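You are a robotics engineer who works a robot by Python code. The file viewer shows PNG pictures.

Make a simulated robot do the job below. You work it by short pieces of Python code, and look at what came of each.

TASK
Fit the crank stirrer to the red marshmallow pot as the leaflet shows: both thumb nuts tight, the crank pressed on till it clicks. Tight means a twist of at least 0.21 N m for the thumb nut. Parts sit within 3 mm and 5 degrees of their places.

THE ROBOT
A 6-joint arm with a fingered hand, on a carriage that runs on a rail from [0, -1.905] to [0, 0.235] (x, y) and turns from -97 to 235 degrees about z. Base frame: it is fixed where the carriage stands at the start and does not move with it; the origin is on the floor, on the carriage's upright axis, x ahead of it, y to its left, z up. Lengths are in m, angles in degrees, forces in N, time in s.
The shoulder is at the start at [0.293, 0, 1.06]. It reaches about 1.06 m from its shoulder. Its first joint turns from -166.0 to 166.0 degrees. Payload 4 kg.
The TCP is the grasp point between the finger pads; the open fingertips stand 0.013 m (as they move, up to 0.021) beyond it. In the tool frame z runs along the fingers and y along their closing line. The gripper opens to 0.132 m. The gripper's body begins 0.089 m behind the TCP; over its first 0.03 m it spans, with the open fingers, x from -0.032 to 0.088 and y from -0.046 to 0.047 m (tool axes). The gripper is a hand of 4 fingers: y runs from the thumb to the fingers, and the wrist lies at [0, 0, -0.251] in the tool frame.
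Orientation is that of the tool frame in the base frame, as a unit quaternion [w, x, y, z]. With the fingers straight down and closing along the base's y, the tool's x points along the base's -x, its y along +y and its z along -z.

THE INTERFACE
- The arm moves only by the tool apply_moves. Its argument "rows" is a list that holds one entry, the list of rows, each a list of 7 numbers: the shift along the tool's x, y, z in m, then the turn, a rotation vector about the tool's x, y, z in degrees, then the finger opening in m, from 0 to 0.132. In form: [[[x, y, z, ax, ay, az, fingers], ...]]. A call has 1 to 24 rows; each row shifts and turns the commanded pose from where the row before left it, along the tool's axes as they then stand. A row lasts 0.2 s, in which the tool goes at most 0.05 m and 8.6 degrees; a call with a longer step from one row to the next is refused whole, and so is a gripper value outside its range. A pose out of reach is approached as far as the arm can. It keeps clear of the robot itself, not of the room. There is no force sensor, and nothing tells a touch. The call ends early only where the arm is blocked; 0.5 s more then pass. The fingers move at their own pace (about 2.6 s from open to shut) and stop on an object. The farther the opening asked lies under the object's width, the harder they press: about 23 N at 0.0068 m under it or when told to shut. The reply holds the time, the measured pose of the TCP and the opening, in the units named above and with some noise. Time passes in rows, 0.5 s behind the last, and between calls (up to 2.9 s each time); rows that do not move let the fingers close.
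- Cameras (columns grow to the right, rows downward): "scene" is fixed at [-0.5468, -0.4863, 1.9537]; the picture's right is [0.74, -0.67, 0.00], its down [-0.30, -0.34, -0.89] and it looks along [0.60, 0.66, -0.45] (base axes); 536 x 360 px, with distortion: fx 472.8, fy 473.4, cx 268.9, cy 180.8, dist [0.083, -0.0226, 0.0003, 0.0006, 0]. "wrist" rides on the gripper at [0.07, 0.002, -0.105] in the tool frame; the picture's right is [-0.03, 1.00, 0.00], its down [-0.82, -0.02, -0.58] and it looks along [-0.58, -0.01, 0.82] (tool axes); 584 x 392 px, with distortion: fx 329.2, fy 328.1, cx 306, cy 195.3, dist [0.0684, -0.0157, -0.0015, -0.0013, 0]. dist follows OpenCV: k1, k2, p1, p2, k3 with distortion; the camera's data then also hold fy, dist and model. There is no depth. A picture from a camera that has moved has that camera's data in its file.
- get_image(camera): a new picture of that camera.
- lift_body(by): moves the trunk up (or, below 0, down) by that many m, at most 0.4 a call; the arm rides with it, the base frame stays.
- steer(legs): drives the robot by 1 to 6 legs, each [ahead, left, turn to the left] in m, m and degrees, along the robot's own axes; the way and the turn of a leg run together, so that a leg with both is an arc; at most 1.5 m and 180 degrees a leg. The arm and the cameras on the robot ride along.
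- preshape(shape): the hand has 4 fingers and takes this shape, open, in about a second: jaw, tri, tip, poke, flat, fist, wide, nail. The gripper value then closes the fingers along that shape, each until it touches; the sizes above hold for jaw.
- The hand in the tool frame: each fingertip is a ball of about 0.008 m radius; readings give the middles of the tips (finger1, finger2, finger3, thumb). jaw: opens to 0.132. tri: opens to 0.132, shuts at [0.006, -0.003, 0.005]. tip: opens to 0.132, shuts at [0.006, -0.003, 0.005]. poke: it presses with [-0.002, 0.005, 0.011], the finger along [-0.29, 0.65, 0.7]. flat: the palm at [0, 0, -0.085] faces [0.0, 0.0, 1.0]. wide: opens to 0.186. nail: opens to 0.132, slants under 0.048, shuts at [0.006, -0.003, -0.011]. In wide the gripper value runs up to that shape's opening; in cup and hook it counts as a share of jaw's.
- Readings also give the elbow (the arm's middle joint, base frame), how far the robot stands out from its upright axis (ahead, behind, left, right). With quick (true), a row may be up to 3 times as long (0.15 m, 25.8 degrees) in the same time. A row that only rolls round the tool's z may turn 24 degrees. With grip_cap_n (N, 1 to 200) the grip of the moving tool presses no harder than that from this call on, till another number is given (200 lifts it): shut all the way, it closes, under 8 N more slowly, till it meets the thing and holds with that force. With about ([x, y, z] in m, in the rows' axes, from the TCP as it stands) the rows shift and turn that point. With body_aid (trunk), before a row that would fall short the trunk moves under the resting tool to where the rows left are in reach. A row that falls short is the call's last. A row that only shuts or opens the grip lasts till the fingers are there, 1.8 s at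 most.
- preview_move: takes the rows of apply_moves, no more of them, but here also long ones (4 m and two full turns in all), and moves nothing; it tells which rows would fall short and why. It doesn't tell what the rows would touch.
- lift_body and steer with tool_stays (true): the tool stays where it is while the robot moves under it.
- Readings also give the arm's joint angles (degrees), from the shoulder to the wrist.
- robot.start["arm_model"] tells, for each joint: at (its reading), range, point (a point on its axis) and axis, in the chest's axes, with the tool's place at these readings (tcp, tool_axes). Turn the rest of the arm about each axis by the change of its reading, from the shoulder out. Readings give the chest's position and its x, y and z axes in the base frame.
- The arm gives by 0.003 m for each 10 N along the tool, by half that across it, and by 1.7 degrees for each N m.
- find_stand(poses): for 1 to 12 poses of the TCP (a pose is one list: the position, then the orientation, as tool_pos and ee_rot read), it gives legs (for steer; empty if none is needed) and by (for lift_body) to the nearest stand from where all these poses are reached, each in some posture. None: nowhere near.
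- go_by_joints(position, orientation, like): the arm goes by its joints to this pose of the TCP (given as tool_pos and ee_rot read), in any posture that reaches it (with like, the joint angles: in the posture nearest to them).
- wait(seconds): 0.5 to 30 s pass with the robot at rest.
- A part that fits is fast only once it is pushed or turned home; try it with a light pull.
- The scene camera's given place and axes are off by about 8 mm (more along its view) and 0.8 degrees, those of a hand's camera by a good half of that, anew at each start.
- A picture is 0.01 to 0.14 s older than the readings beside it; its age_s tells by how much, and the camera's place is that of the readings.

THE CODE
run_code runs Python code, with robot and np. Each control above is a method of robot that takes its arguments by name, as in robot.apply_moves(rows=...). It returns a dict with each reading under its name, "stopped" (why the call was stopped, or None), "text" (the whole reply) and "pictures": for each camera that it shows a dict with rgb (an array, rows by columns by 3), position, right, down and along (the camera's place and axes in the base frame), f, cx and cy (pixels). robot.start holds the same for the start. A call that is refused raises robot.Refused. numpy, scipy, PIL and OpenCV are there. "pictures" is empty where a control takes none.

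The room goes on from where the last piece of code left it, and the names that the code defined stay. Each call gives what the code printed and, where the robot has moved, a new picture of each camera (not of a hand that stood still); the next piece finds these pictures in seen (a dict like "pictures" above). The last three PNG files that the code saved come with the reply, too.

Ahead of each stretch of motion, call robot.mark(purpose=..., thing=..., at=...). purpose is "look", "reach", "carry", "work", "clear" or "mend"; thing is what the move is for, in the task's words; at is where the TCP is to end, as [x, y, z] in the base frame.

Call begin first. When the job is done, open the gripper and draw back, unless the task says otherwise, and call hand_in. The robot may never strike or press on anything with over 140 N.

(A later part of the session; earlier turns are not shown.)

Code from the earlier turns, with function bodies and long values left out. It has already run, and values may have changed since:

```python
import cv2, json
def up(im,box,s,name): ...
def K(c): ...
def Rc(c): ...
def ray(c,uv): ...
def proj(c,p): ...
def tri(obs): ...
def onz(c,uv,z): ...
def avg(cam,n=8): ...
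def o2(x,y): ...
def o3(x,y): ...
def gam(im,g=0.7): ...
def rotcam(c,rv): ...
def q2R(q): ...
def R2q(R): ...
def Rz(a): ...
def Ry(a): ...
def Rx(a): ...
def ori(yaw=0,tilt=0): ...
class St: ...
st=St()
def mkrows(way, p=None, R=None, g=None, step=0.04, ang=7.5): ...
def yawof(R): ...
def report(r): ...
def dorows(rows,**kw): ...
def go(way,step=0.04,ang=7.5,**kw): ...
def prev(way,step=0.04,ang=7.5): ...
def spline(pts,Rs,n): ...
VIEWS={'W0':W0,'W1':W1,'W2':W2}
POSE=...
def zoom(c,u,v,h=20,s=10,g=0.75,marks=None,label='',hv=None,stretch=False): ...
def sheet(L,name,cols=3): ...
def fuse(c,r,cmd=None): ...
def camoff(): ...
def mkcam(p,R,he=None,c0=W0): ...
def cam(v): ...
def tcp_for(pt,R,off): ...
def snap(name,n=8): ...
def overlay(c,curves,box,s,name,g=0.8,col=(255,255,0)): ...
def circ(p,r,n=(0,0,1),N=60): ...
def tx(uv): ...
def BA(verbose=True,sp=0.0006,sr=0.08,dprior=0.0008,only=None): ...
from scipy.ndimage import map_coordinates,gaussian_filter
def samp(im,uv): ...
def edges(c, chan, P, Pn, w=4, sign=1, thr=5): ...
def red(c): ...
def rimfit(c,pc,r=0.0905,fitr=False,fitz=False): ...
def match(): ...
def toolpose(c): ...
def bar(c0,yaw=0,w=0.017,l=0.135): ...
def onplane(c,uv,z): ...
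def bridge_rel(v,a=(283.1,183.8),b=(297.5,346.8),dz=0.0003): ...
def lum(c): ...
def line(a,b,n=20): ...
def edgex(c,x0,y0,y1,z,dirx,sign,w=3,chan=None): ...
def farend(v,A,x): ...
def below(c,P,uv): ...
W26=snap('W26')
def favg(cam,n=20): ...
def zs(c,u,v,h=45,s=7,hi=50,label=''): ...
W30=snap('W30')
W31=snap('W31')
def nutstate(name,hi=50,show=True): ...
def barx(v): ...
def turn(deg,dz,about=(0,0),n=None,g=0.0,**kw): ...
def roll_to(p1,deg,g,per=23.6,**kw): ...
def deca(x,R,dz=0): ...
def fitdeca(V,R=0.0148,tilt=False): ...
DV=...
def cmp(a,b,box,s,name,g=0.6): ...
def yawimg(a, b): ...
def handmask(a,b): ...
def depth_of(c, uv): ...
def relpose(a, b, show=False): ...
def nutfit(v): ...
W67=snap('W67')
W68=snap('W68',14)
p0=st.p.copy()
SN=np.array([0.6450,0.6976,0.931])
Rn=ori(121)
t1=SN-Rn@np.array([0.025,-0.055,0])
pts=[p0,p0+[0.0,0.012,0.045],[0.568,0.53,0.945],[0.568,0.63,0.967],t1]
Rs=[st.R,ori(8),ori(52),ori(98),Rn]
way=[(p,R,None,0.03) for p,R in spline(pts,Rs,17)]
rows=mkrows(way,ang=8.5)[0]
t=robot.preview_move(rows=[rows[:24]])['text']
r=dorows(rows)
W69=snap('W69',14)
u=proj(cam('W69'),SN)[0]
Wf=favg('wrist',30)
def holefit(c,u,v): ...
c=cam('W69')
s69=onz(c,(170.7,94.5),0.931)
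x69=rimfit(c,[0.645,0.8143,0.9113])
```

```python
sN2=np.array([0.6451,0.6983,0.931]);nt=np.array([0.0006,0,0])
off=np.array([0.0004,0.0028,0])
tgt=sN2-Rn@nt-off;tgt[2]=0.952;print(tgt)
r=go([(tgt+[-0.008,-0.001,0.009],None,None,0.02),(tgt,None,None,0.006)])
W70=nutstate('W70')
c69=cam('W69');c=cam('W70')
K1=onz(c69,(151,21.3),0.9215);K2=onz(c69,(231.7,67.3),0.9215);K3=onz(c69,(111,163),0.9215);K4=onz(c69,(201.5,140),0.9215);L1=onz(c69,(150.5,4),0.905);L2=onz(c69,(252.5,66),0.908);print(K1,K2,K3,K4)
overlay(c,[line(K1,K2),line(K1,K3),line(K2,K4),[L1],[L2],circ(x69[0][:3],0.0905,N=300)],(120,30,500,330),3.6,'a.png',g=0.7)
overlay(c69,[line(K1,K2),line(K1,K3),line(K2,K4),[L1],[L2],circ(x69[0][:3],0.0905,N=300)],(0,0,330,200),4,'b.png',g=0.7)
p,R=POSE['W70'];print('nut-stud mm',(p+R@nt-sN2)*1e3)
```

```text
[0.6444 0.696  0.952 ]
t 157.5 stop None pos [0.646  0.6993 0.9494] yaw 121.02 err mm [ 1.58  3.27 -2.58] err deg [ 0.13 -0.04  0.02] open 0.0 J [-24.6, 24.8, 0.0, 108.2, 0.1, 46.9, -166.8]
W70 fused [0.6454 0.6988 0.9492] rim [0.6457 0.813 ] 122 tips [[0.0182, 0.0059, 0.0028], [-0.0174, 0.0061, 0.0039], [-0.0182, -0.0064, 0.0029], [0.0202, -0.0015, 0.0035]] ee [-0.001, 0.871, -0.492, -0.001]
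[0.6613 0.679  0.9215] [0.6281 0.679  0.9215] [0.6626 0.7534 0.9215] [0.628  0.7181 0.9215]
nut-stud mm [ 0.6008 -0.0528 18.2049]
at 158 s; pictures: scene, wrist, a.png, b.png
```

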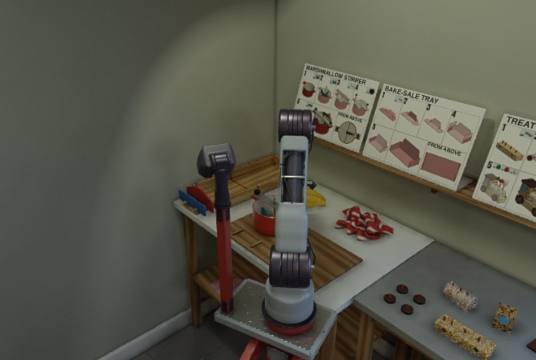

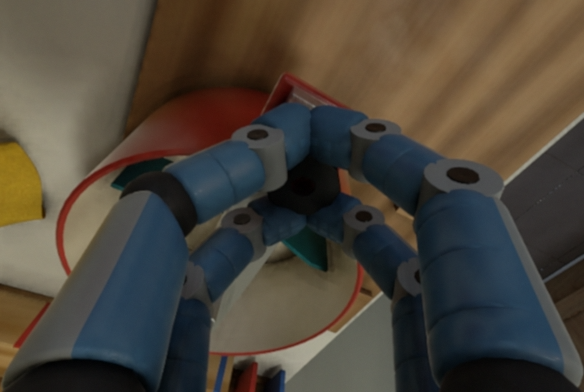

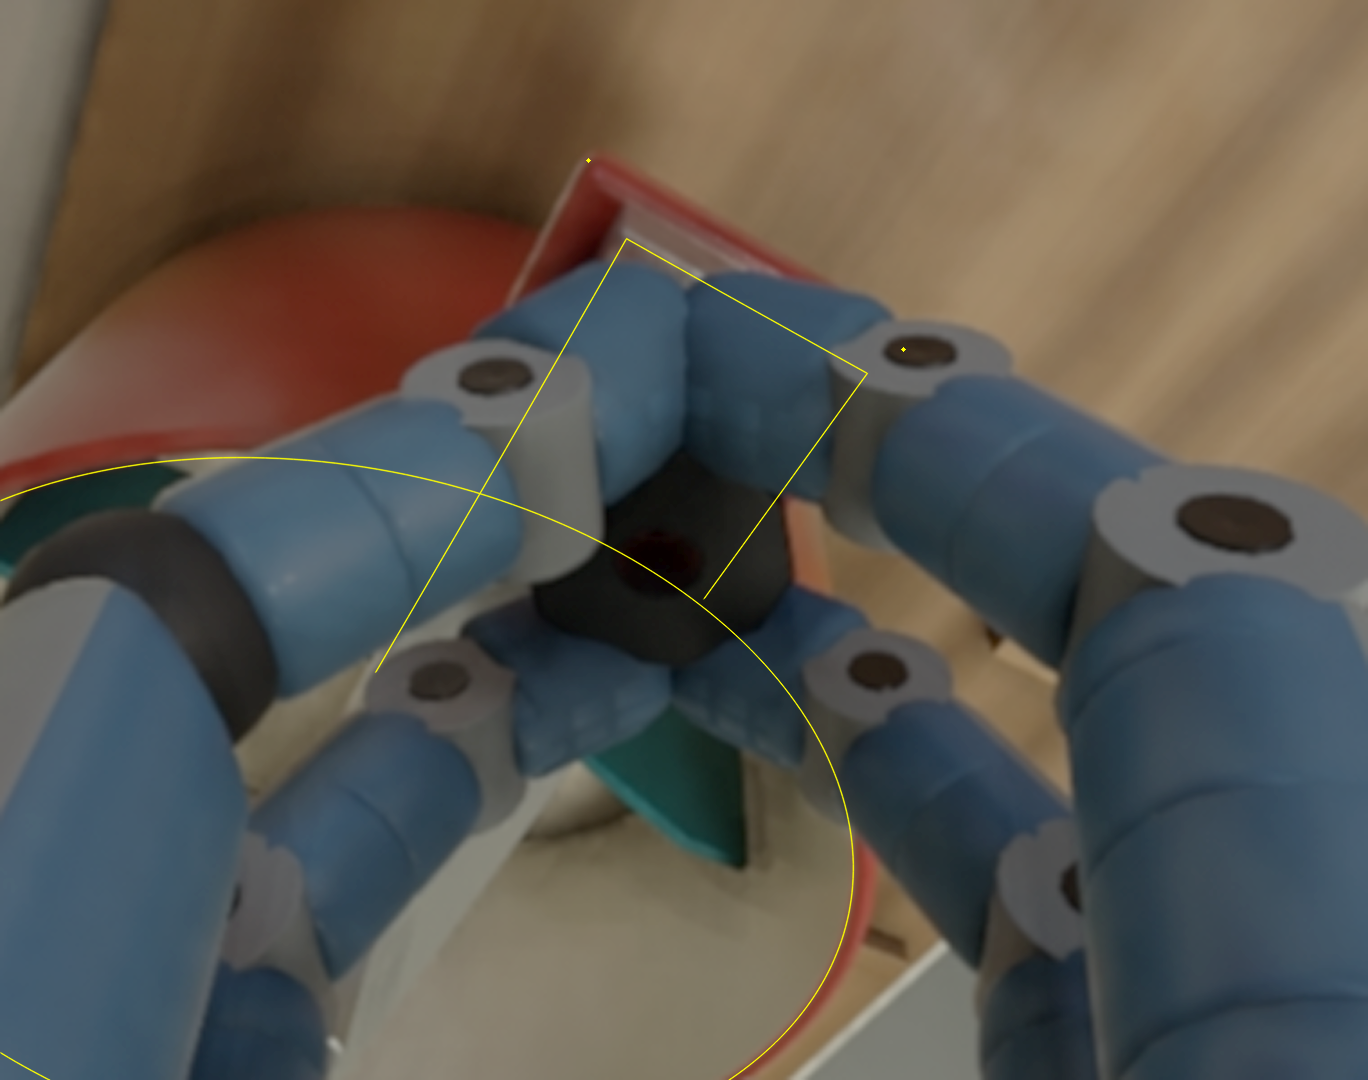

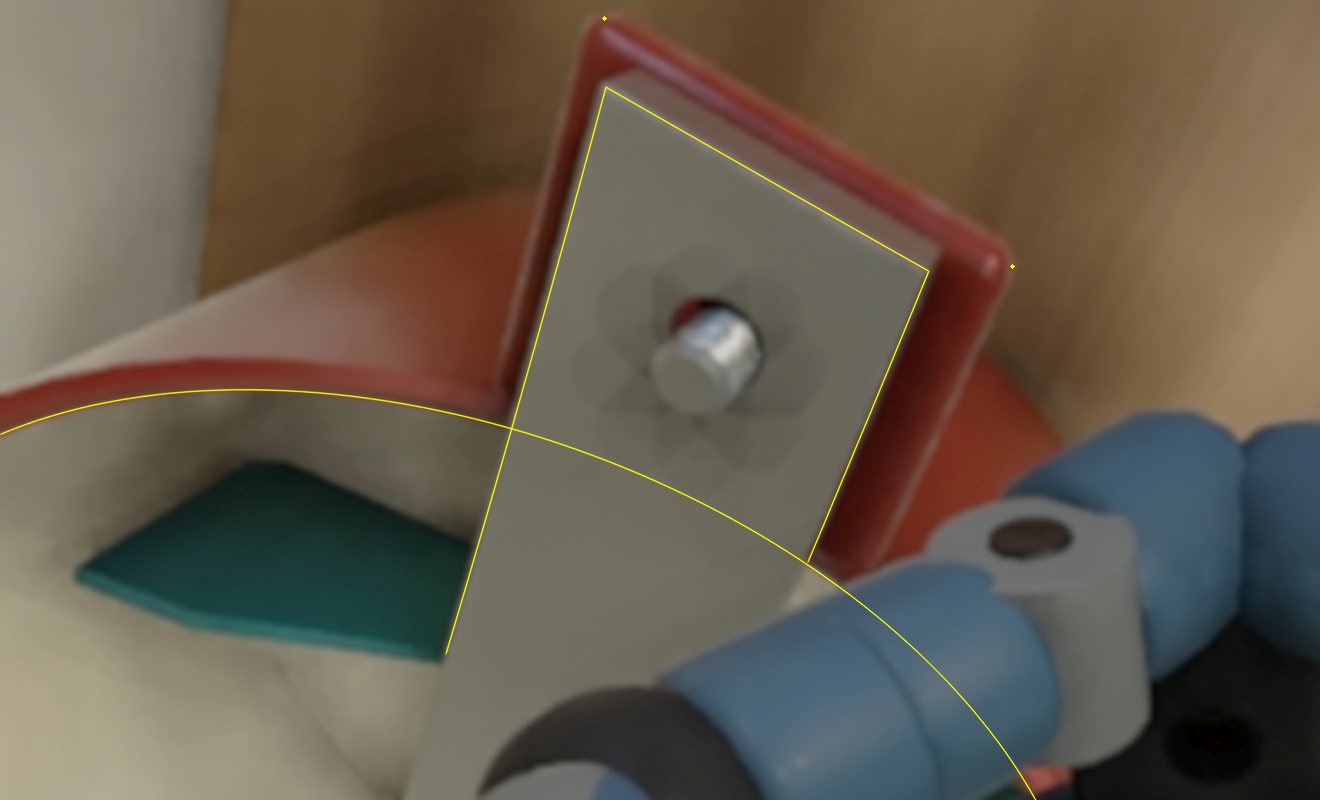

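```python
r=go([(st.p+[-0.0006,-0.0007,-0.0015],None,None,0.002),(st.p+[-0.0006,-0.0007,-0.0093],None,None,0.002)])
W71=nutstate('W71')
sheet([zs(W70,303,180,label='before',hi=40),zs(W71,303,180,label='now',hi=40)],'b.png',2)
```

```text
t 158.8 stop None pos [0.6439 0.6983 0.9415] yaw 120.92 err mm [ 0.14  2.95 -1.19] err deg [ 0.15  0.1  -0.08] open 0.0 J [-24.6, 25.3, 0.0, 108.9, 0.2, 45.8, -166.9]
W71 fused [0.6433 0.6972 0.9415] rim [0.6449 0.812 ] 123 tips [[0.0182, 0.0059, 0.0028], [-0.0174, 0.0061, 0.0039], [-0.0182, -0.0064, 0.0029], [0.0207, 0.0002, 0.0041]] ee [-0.002, 0.871, -0.492, -0.002]
at 159 s; pictures: scene, wrist, b.png
```

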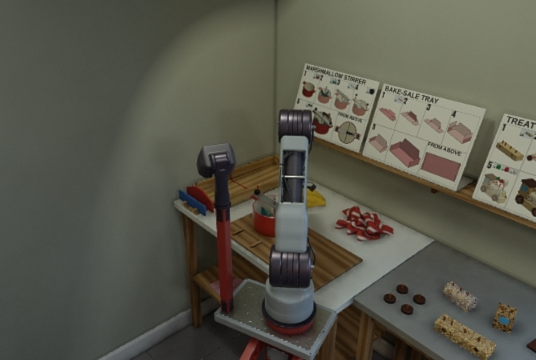

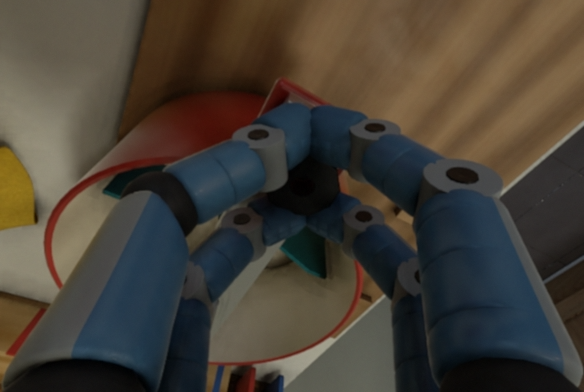

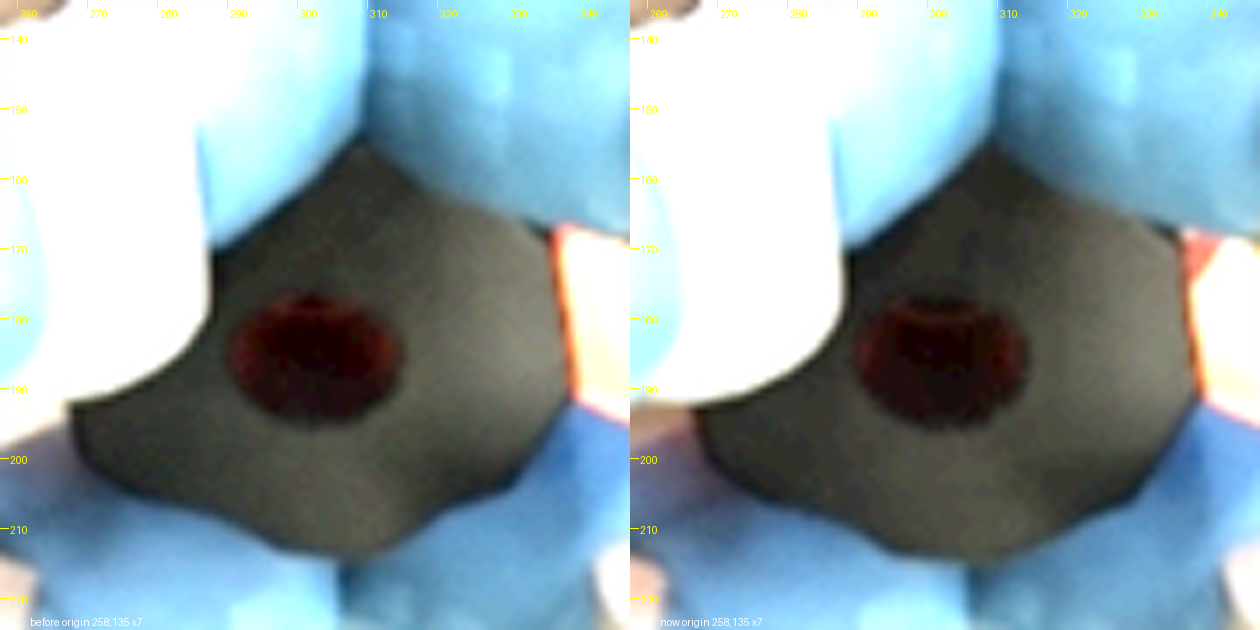

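```python
robot.mark(purpose='work',thing='second thumb nut',at=[0.645,0.698,0.941])
r=roll_to(st.p+[0.0003,0,-0.0011],333,0.0,per=21)
W72=nutstate('W72')
r=dorows([[0,0,-0.0008,0,0,0,0.028]])
W73=nutstate('W73')
sheet([zs(W72,303,180,label='turned',hi=60),zs(W73,303,175,label='open',hi=80)],'b.png',2)
```

```text
t 162.4 stop None pos [0.6438 0.6981 0.9401] yaw 148.12 err mm [-0.31  2.81 -1.45] err deg [0.   0.34 0.12] open 0.0 J [-24.5, 25.5, 0.0, 108.8, 0.3, 45.9, 165.9]
W72 fused [0.6441 0.698  0.939 ] rim [0.6478 0.813 ] 46 tips [[0.0182, 0.0052, 0.0019], [-0.0174, 0.0061, 0.0039], [-0.0182, -0.0064, 0.0029], [0.0197, -0.0011, 0.0046]] ee [0.001, 0.962, -0.274, -0.002]
t 163.6 stop None pos [0.645  0.7    0.9409] yaw 148.12 err mm [ 0.94  4.66 -1.47] err deg [ 0.36 -0.01  0.12] open 0.0281 J [-24.5, 25.4, 0.0, 109.0, 0.3, 45.4, 165.9]
W73 fused [0.6454 0.6979 0.9404] rim [0.6459 0.8124] 73 tips [[0.0177, 0.0222, 0.0048], [-0.0185, 0.0229, 0.0052], [-0.018, -0.0217, 0.0046], [0.0189, -0.0211, 0.0043]] ee [-0.003, 0.962, -0.274, -0.001]
at 164 s; pictures: scene, wrist, b.png
```

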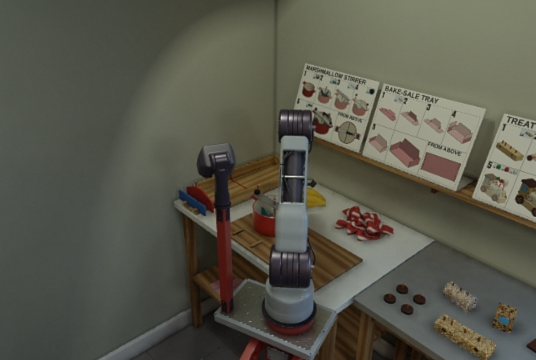

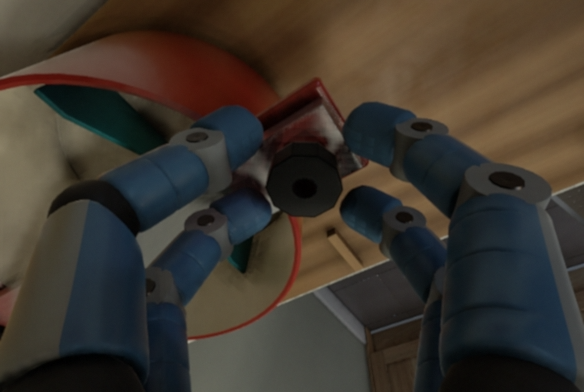

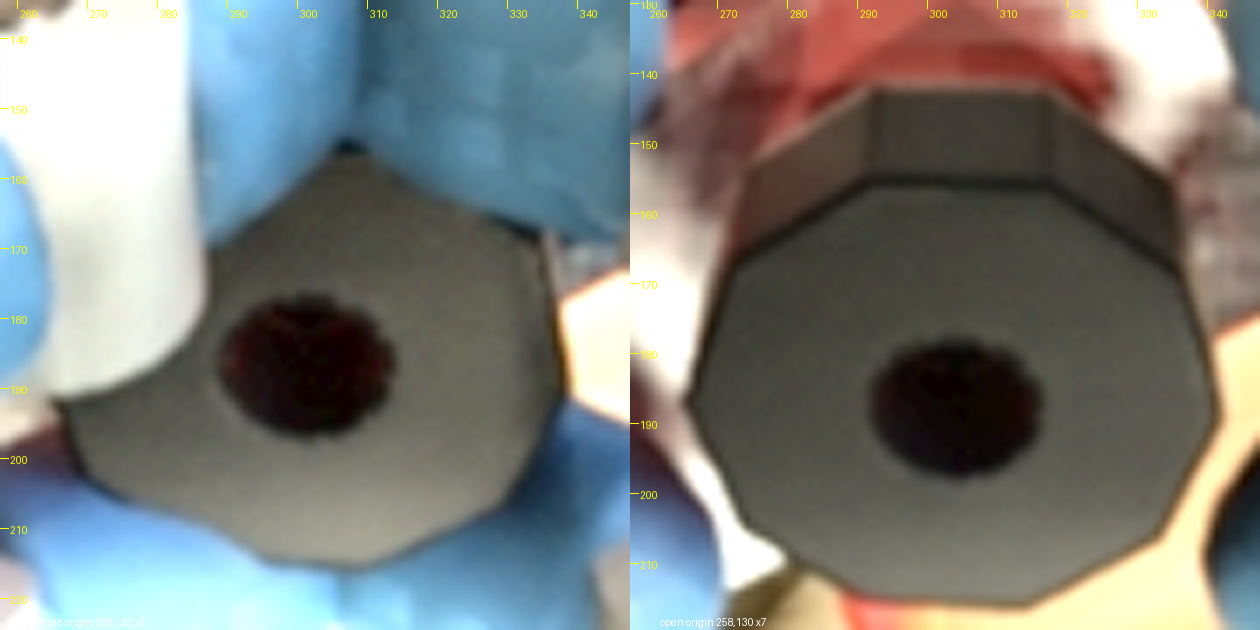

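```python
DV['W73']=[(291,155.5),(317.5,156.5),(336.3,168.7),(342.3,188.7),(333.3,207),(314.5,216.3),(292,215.8),(273.3,204.5),(266,186.7),(272,167.3)];nutfit('W73')
def stroke(a,b,z0,z1,deg=333,cap=8,xy=None):
    xy=st.p[:2] if xy is None else xy
    roll_to([xy[0],xy[1],z0],-333,0.028,per=24);nutstate(a)
    dorows([[0,0,0,0,0,0,0.0]],grip_cap_n=cap)
    roll_to([xy[0],xy[1],z1],deg,0.0,per=23);nutstate(b)
stroke('W74','W75',0.9445,0.9432,xy=st.p[:2]+[-0.0003,0])
r=dorows([[0,0,0,0,0,0,0.028]]);W76=nutstate('W76')
sheet([zs(VIEWS['W74'],303,175,label='before',hi=80),zs(VIEWS['W75'],303,180,label='turned',hi=60),zs(W76,303,175,label='open',hi=80)],'b.png',2)
```

```text
W73 [ -0.0008   0.0004  -0.0011 -15.2304] 0.38 world [0.6445 0.6979 0.9415] nut angle 19.4
t 166.8 stop None pos [0.6439 0.6989 0.9416] yaw 121.26 err mm [ 0.09  3.59 -2.86] err deg [0.11 0.03 0.26] open 0.028 J [-24.6, 25.4, 0.0, 108.7, 0.2, 45.9, -167.2]
W74 fused [0.6439 0.6985 0.9407] rim [0.6422 0.8119] 97 tips [[0.0177, 0.0222, 0.0048], [-0.0182, 0.0216, 0.0058], [-0.018, -0.0217, 0.0046], [0.0189, -0.0211, 0.0043]] ee [0.0, 0.872, -0.489, -0.002]
t 168.4 stop None pos [0.6444 0.6985 0.941 ] yaw 121.07 err mm [ 0.64  3.22 -3.51] err deg [0.18 0.18 0.07] open 0.0019 J [-24.6, 25.4, 0.0, 108.8, 0.2, 45.8, -166.9]
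t 171.9 stop None pos [0.6437 0.6986 0.9388] yaw 147.97 err mm [-0.05  3.25 -4.39] err deg [ 0.11  0.04 -0.03] open 0.0004 J [-24.6, 25.5, 0.0, 109.0, 0.1, 45.4, 166.1]
W75 fused [0.6434 0.698  0.9389] rim [0.6451 0.813 ] 49 tips [[0.0182, 0.0054, 0.0042], [-0.0178, 0.0066, 0.0048], [-0.0174, -0.0077, 0.0044], [0.0187, -0.0057, 0.0037]] ee [-0.001, 0.962, -0.275, 0.0]
t 173.1 stop None pos [0.6445 0.6989 0.9399] yaw 148.19 err mm [ 0.74  3.64 -3.33] err deg [0.22 0.02 0.19] open 0.0289 J [-24.6, 25.5, 0.0, 108.9, 0.1, 45.5, 166.1]
W76 fused [0.6444 0.6978 0.9396] rim [0.6454 0.812 ] 64 tips [[0.0167, 0.022, 0.0054], [-0.0177, 0.0228, 0.0048], [-0.0182, -0.0215, 0.0049], [0.0178, -0.0221, 0.005]] ee [-0.001, 0.962, -0.274, 0.001]
at 173 s; pictures: scene, wrist, b.png
```

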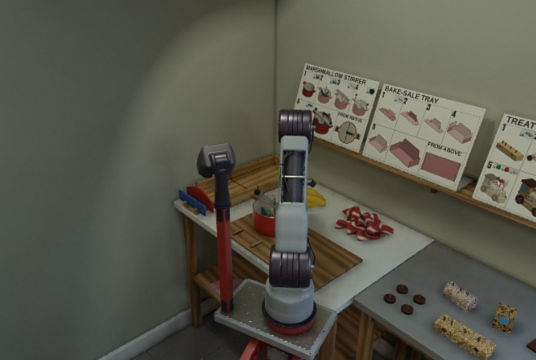

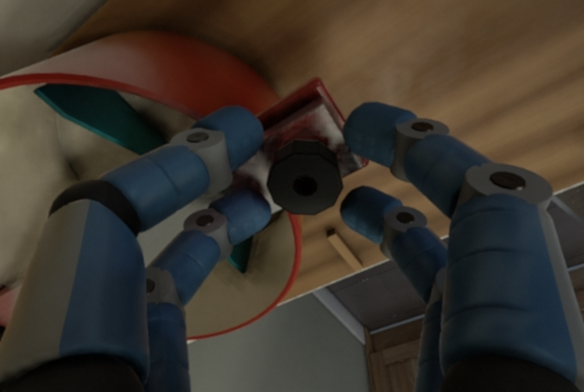

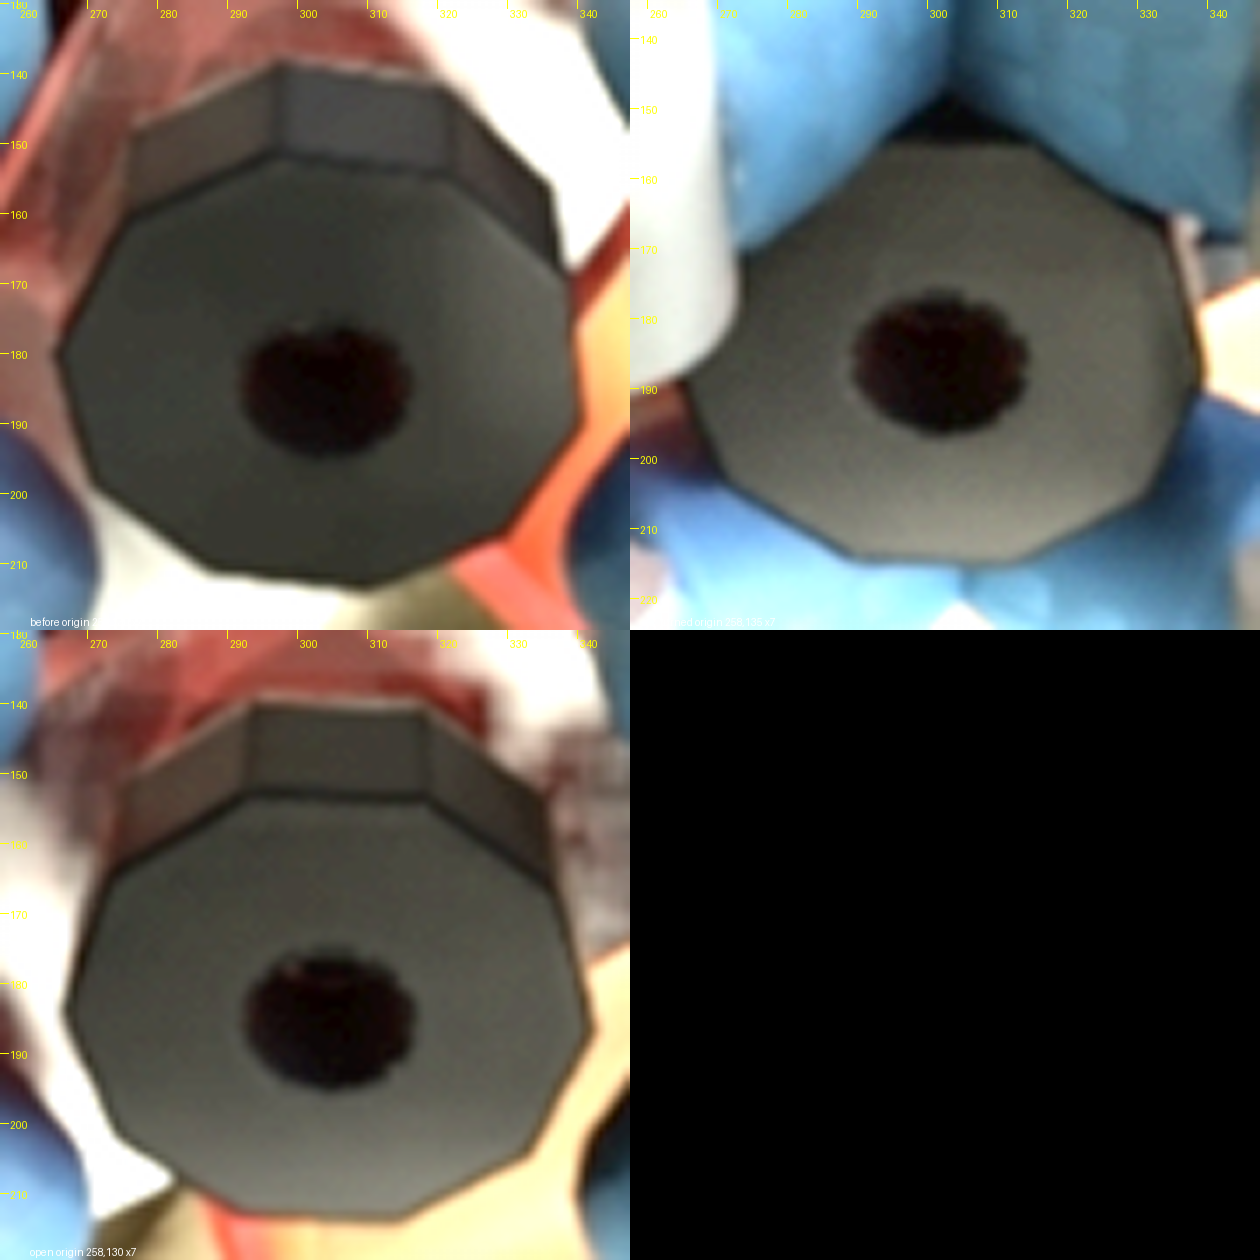

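```python
stroke('W77','W78',0.9456,0.9445)
r=dorows([[0,0,0,0,0,0,0.028]])
stroke('W79','W80',0.9456,0.9445)
r=dorows([[0,0,0,0,0,0,0.028]]);W81=nutstate('W81')
sheet([zs(VIEWS['W77'],303,175,label='before 3',hi=80),zs(VIEWS['W79'],303,175,label='before 4',hi=80),zs(VIEWS['W80'],303,180,label='turned 4',hi=60),zs(W81,303,175,label='open',hi=80)],'b.png',2)
```

```text
t 176.4 stop None pos [0.643  0.6981 0.9429] yaw 121.50 err mm [-0.79  2.81 -2.72] err deg [-0.02  0.16  0.5 ] open 0.0284 J [-24.6, 25.3, 0.0, 108.7, 0.0, 46.2, -167.3]
W77 fused [0.6438 0.6973 0.9429] rim [0.6437 0.8123] 100 tips [[0.0167, 0.022, 0.0054], [-0.0183, 0.022, 0.0051], [-0.0182, -0.0215, 0.0049], [0.0178, -0.0221, 0.005]] ee [0.0, 0.873, -0.488, 0.0]
t 178.0 stop None pos [0.6435 0.6987 0.9427] yaw 121.33 err mm [-0.24  3.41 -2.91] err deg [-0.01  0.18  0.33] open 0.0051 J [-24.6, 25.3, 0.0, 108.7, 0.0, 46.1, -167.0]
t 181.6 stop None pos [0.6435 0.6978 0.9405] yaw 148.20 err mm [-0.3   2.53 -4.03] err deg [0.06 0.03 0.2 ] open 0.0018 J [-24.6, 25.4, 0.0, 108.8, 0.0, 45.7, 166.1]
W78 fused [0.6432 0.6982 0.9398] rim [0.6449 0.8132] 62 tips [[0.0188, 0.006, 0.0043], [-0.018, 0.0083, 0.0036], [-0.0179, -0.0058, 0.0038], [0.0185, -0.0071, 0.0038]] ee [0.0, 0.962, -0.273, -0.001]
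t 182.8 stop None pos [0.6434 0.698  0.9407] yaw 148.26 err mm [-0.42  2.69 -3.81] err deg [ 0.18 -0.03  0.26] open 0.0293 J [-24.6, 25.3, 0.0, 109.0, 0.1, 45.6, 166.0]
t 186.0 stop None pos [0.6447 0.6989 0.9416] yaw 121.40 err mm [ 0.95  3.58 -4.01] err deg [-0.12 -0.14  0.4 ] open 0.0287 J [-24.7, 25.3, 0.0, 108.7, -0.2, 46.0, -166.8]
W79 fused [0.6442 0.6981 0.9416] rim [0.6439 0.8098] 97 tips [[0.0175, 0.0217, 0.0043], [-0.0179, 0.0227, 0.0054], [-0.0186, -0.0221, 0.0052], [0.0181, -0.0228, 0.0046]] ee [0.0, 0.872, -0.489, 0.002]
t 187.6 stop None pos [0.6446 0.6988 0.9409] yaw 121.21 err mm [ 0.78  3.48 -4.72] err deg [-0.13 -0.15  0.21] open 0.0047 J [-24.7, 25.3, 0.0, 108.8, -0.3, 45.9, -166.5]
t 191.1 stop None pos [0.6439 0.698  0.9402] yaw 148.34 err mm [ 0.13  2.65 -4.25] err deg [-0.01  0.35  0.34] open 0.0055 J [-24.6, 25.6, 0.0, 108.7, 0.2, 46.0, 165.8]
W80 fused [0.6444 0.6979 0.9395] rim [0.6467 0.813 ] 48 tips [[0.017, 0.0067, 0.0038], [-0.0181, 0.0067, 0.0031], [-0.0179, -0.0072, 0.0038], [0.0189, -0.0079, 0.0031]] ee [0.001, 0.962, -0.271, -0.002]
t 192.3 stop None pos [0.644  0.6996 0.9404] yaw 148.29 err mm [ 0.25  4.32 -4.11] err deg [ 0.32 -0.03  0.29] open 0.0283 J [-24.5, 25.3, 0.0, 109.0, 0.2, 45.5, 165.8]
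W81 fused [0.6444 0.6983 0.941 ] rim [0.6459 0.8131] 75 tips [[0.0178, 0.0233, 0.0049], [-0.0176, 0.0227, 0.0055], [-0.0176, -0.0225, 0.0052], [0.0183, -0.0215, 0.0043]] ee [-0.003, 0.962, -0.272, 0.0]
at 192 s; pictures: scene, wrist, b.png
```

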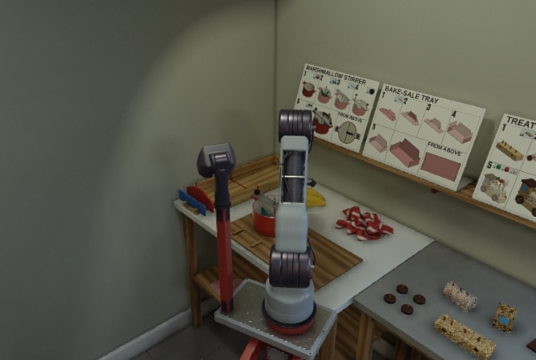

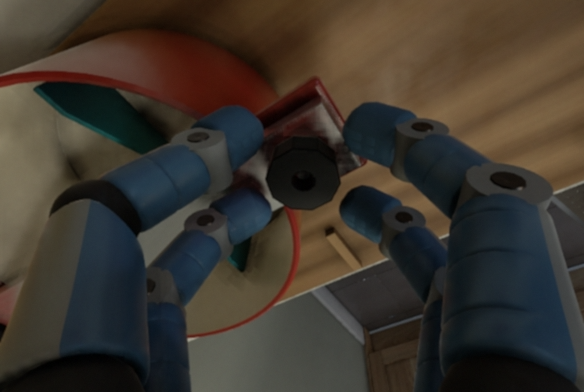

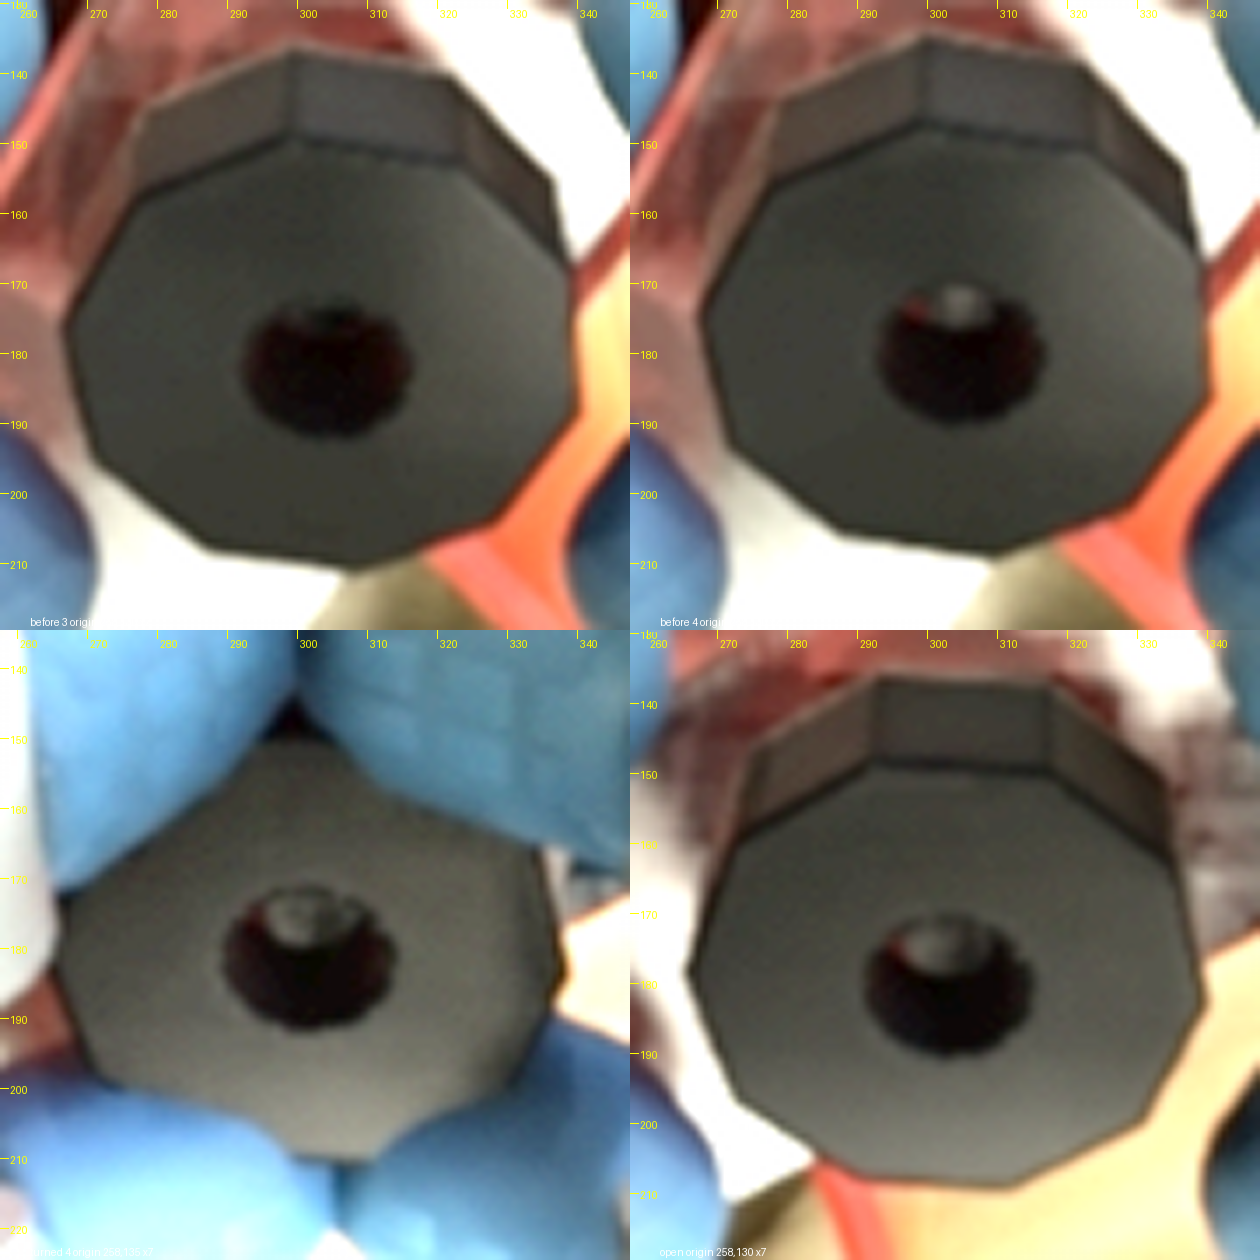

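```python
stroke('W82','W83',0.9452,0.9446,deg=150,cap=16)
def yawlag(): 
    rr=st.r;R=q2R(rr['ee_rot']);return (yawof(R)-yawof(st.R)+180)%360-180
print('lag',yawlag())
r=roll_to(st.p+[0,0,-0.0002],40,0.0,per=13.4);W84=nutstate('W84');print('lag',yawlag())
sheet([zs(VIEWS['W82'],303,175,label='before 5',hi=80),zs(VIEWS['W83'],303,180,label='150',hi=70),zs(W84,303,180,label='190',hi=70)],'b.png',2)
```

```text
t 195.6 stop None pos [0.6447 0.6985 0.941 ] yaw 121.56 err mm [ 0.94  3.19 -4.15] err deg [0.05 0.32 0.56] open 0.0277 J [-24.5, 25.4, 0.0, 108.7, 0.3, 46.0, -167.5]
W82 fused [0.6448 0.6981 0.941 ] rim [0.647  0.8104] 99 tips [[0.0186, 0.0216, 0.0057], [-0.0181, 0.0222, 0.0044], [-0.0176, -0.0225, 0.0052], [0.0183, -0.0215, 0.0043]] ee [0.0, 0.873, -0.488, -0.003]
t 198.0 stop None pos [0.644  0.6981 0.9419] yaw 121.29 err mm [ 0.2   2.82 -3.34] err deg [0.08 0.28 0.29] open 0.0015 J [-24.5, 25.5, 0.0, 108.7, 0.3, 46.1, -167.3]
t 200.1 stop None pos [0.6434 0.6978 0.9409] yaw -28.41 err mm [-0.42  2.51 -3.7 ] err deg [-0.13 -0.02  0.59] open 0.0002 J [-24.7, 25.5, 0.0, 108.6, -0.1, 45.9, -17.1]
W83 fused [0.6444 0.6983 0.9415] rim [0.6437 0.8132] 27 tips [[0.018, 0.0067, 0.0048], [-0.0174, 0.0051, 0.0034], [-0.0179, -0.0075, 0.0046], [0.0195, -0.0014, 0.0033]] ee [0.0, 0.245, 0.969, 0.0]
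lag 0.6216396946666691
t 207.1 stop None pos [0.6442 0.6975 0.9415] yaw -68.50 err mm [ 0.4   2.16 -2.86] err deg [-0.16  0.13  0.5 ] open 0.0002 J [-24.6, 25.4, 0.0, 108.6, -0.1, 46.1, 22.9]
W84 fused [0.6448 0.6976 0.9414] rim [0.6443 0.8135] 34 tips [[0.0181, 0.0041, 0.0041], [-0.0184, 0.0035, 0.0042], [-0.0181, -0.0047, 0.0048], [0.02, -0.002, 0.003]] ee [0.0, 0.562, 0.827, -0.001]
lag 0.6027660584244927
at 207 s; pictures: scene, wrist, b.png
```

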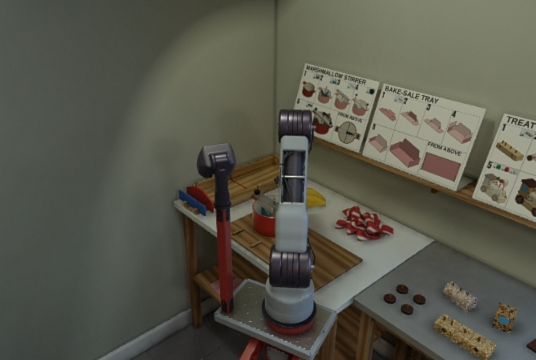

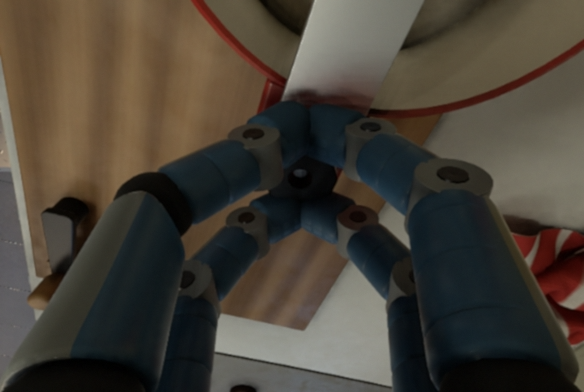

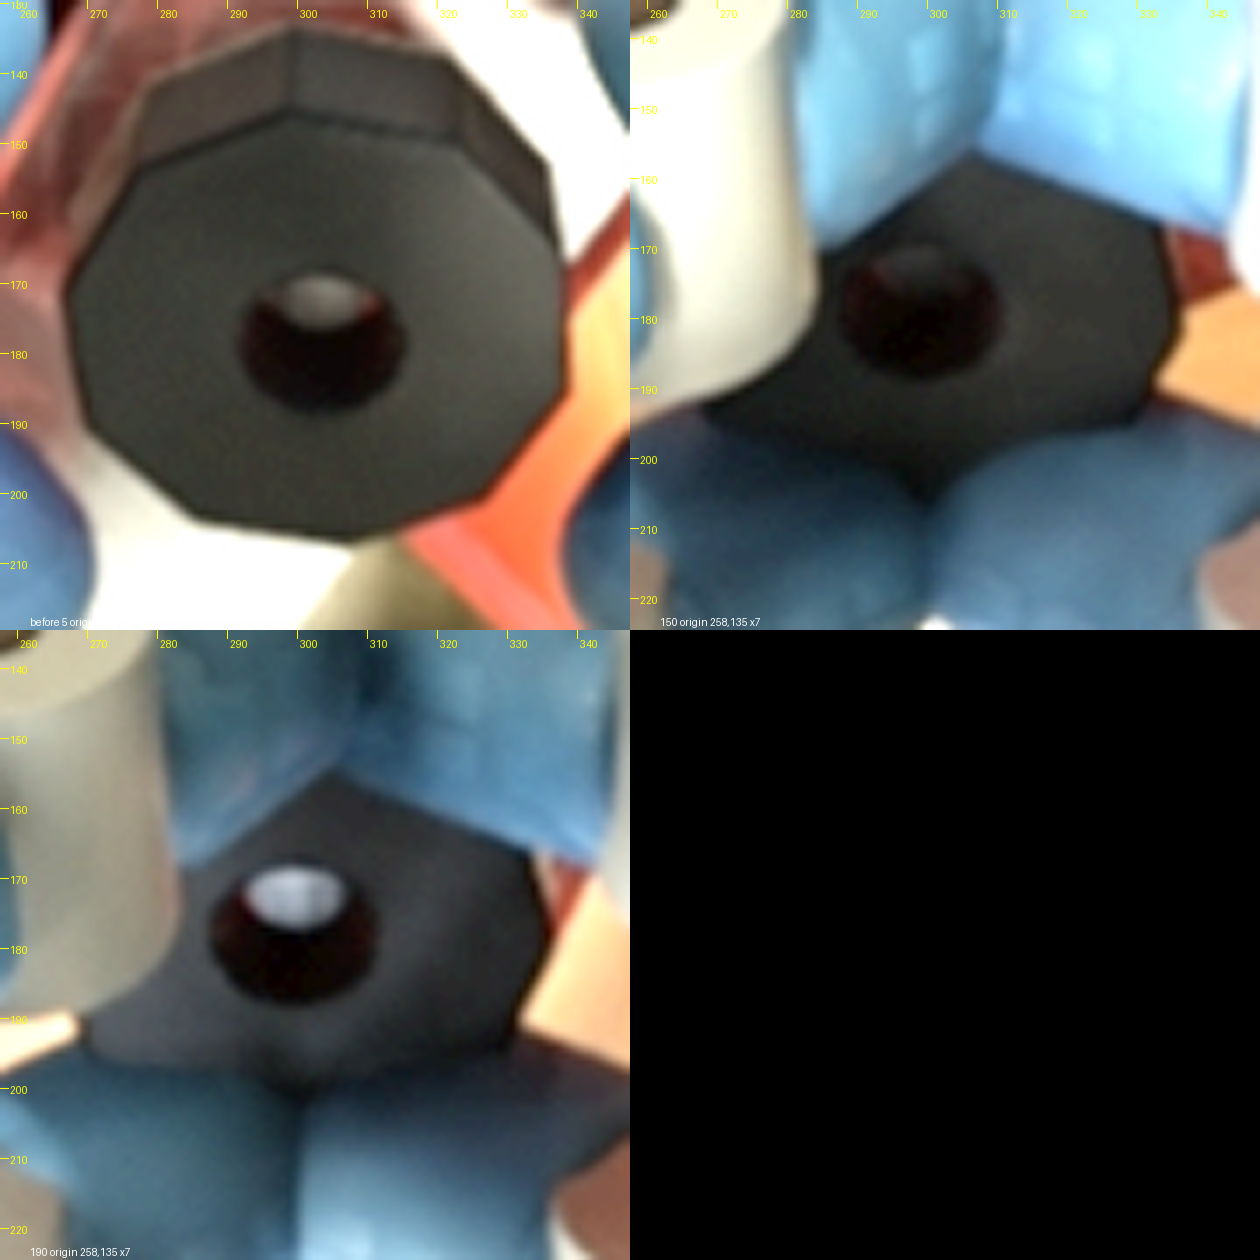

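```python
L_=[]
for k in range(3):
    r=roll_to(st.p+[0,0,-0.0003],35,0.0,per=12);nm='W%d'%(85+k);nutstate(nm);lg=yawlag();print('lag',lg)
    L_.append(zs(VIEWS[nm],303,180,label=nm,hi=80))
    if lg>0.85: break
sheet(L_,'b.png',2)
```

```text
t 208.2 stop None pos [0.6436 0.6967 0.9411] yaw -103.15 err mm [-0.19  1.36 -2.97] err deg [0.04 0.23 0.85] open 0.0002 J [-24.4, 25.4, 0.0, 108.8, 0.3, 45.9, 57.1]
W85 fused [0.6443 0.6971 0.941 ] rim [0.645  0.8136] 39 tips [[0.0182, 0.0047, 0.0039], [-0.0184, 0.0035, 0.0042], [-0.0181, -0.0031, 0.0045], [0.0209, -0.0018, 0.0038]] ee [-0.002, 0.783, 0.622, 0.0]
lag 0.9256708833270295
at 208 s; pictures: scene, wrist, b.png
```

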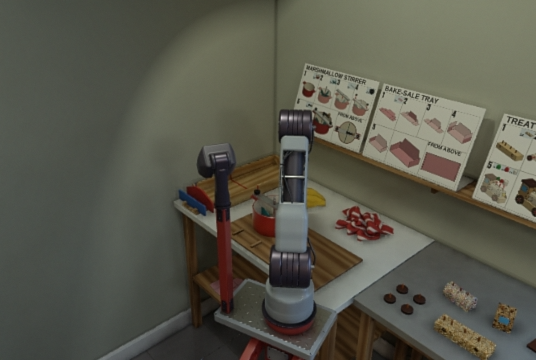

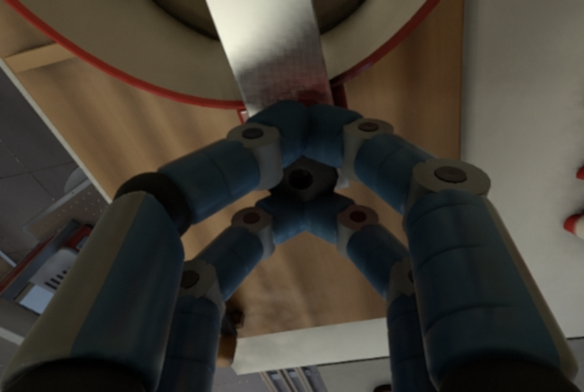

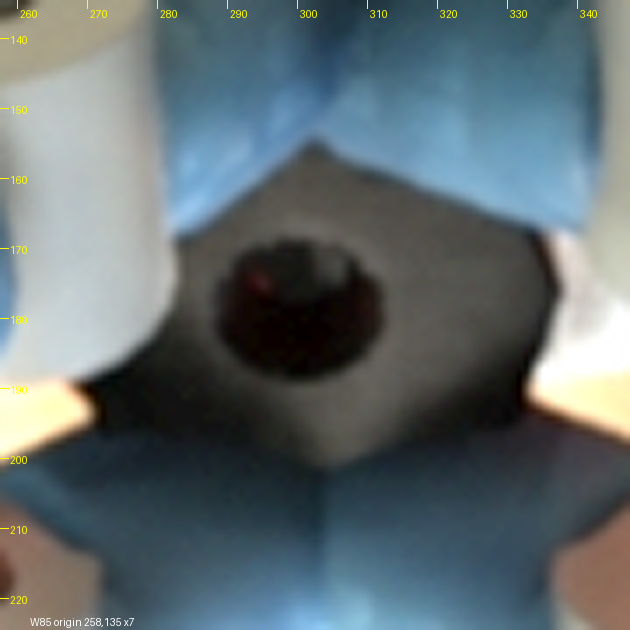

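```python
r=roll_to(st.p+[0,0,-0.0003],24,0.0,per=8);W86=nutstate('W86');print('lag',yawlag())
sheet([zs(VIEWS['W85'],303,180,hi=80),zs(W86,303,180,hi=80)],'b.png',2)
```

```text
t 209.2 stop None pos [0.6432 0.698  0.9405] yaw -126.90 err mm [-0.6   2.73 -3.32] err deg [ 0.   -0.03  1.1 ] open 0.0002 J [-24.6, 25.3, 0.0, 109.0, -0.1, 45.7, 81.2]
W86 fused [0.6441 0.6971 0.9403] rim [0.6474 0.8134] 39 tips [[0.0182, 0.0047, 0.0039], [-0.0175, 0.004, 0.0043], [-0.0182, -0.001, 0.004], [0.0203, -0.0034, 0.0041]] ee [0.001, 0.894, 0.448, 0.0]
lag 1.2325533482526225
at 209 s; pictures: scene, wrist, b.png
```

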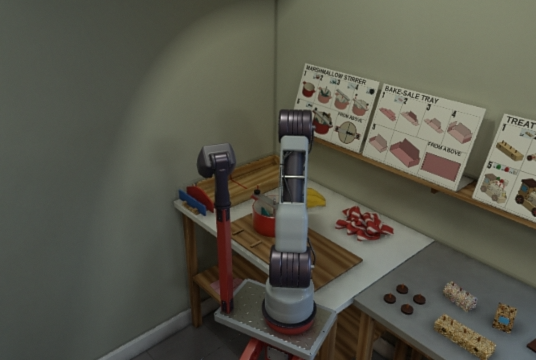

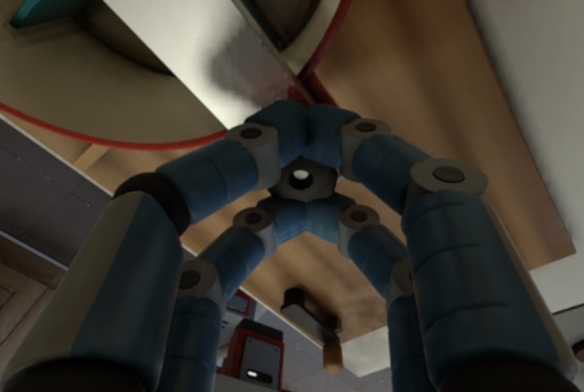

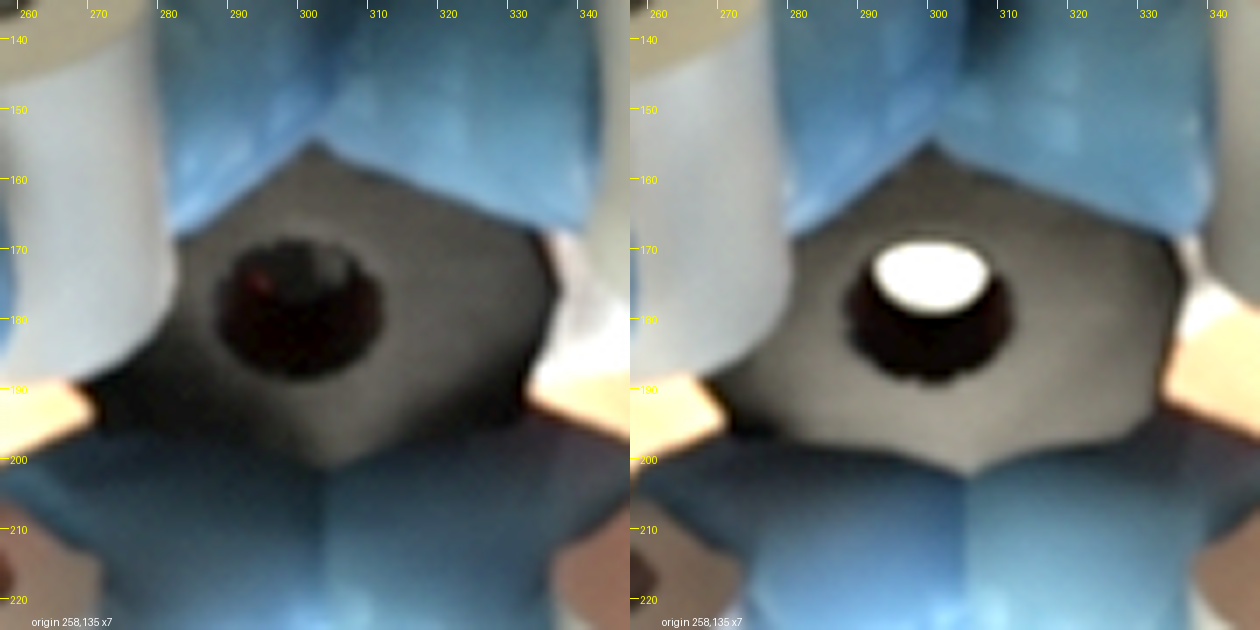

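```python
r=roll_to(st.p,8,0.0,per=8);W87=nutstate('W87');print('lag',yawlag())
robot.mark(purpose='clear',thing='second thumb nut',at=[0.63,0.68,0.99])
r=dorows([[0,0,0,0,0,0,0.03]]);W88=nutstate('W88');print('lag',yawlag())
print(relpose('W87','W88'))
sheet([zs(W87,303,180,hi=100),zs(W88,303,175,hi=110)],'b.png',2)
up(gam(W88['rgb'],0.65),(150,200,450,392),4.5,'a.png')
```

```text
t 209.8 stop None pos [0.643  0.6974 0.9409] yaw -134.45 err mm [-0.76  2.04 -2.93] err deg [-0.   -0.04  1.55] open 0.0002 J [-24.6, 25.3, 0.0, 109.0, 0.0, 45.6, 88.7]
W87 fused [0.6439 0.6969 0.9404] rim [0.6476 0.8134] 31 tips [[0.0177, 0.0023, 0.0043], [-0.0175, 0.004, 0.0043], [-0.0182, -0.001, 0.004], [0.0203, -0.0034, 0.0041]] ee [-0.001, 0.922, 0.388, 0.001]
lag 1.6450012446743472
t 211.8 stop None pos [0.644  0.6973 0.9407] yaw -135.47 err mm [ 0.18  1.95 -3.08] err deg [ 0.   -0.09  0.53] open 0.0312 J [-24.6, 25.4, 0.0, 108.8, -0.1, 45.7, 89.9]
W88 fused [0.6441 0.6974 0.9402] rim [0.6458 0.8131] 18 tips [[0.0184, 0.0236, 0.0055], [-0.018, 0.0237, 0.0044], [-0.0178, -0.0233, 0.0052], [0.0186, -0.0233, 0.0055]] ee [0.001, 0.925, 0.379, 0.001]
lag 0.5608237784686594
(array([ 0.7695,  0.474 , -0.1667, -0.0792, -0.014 , -1.7741]), np.float64(0.33511180684973696))
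at 212 s; pictures: scene, wrist, b.png, a.png
```

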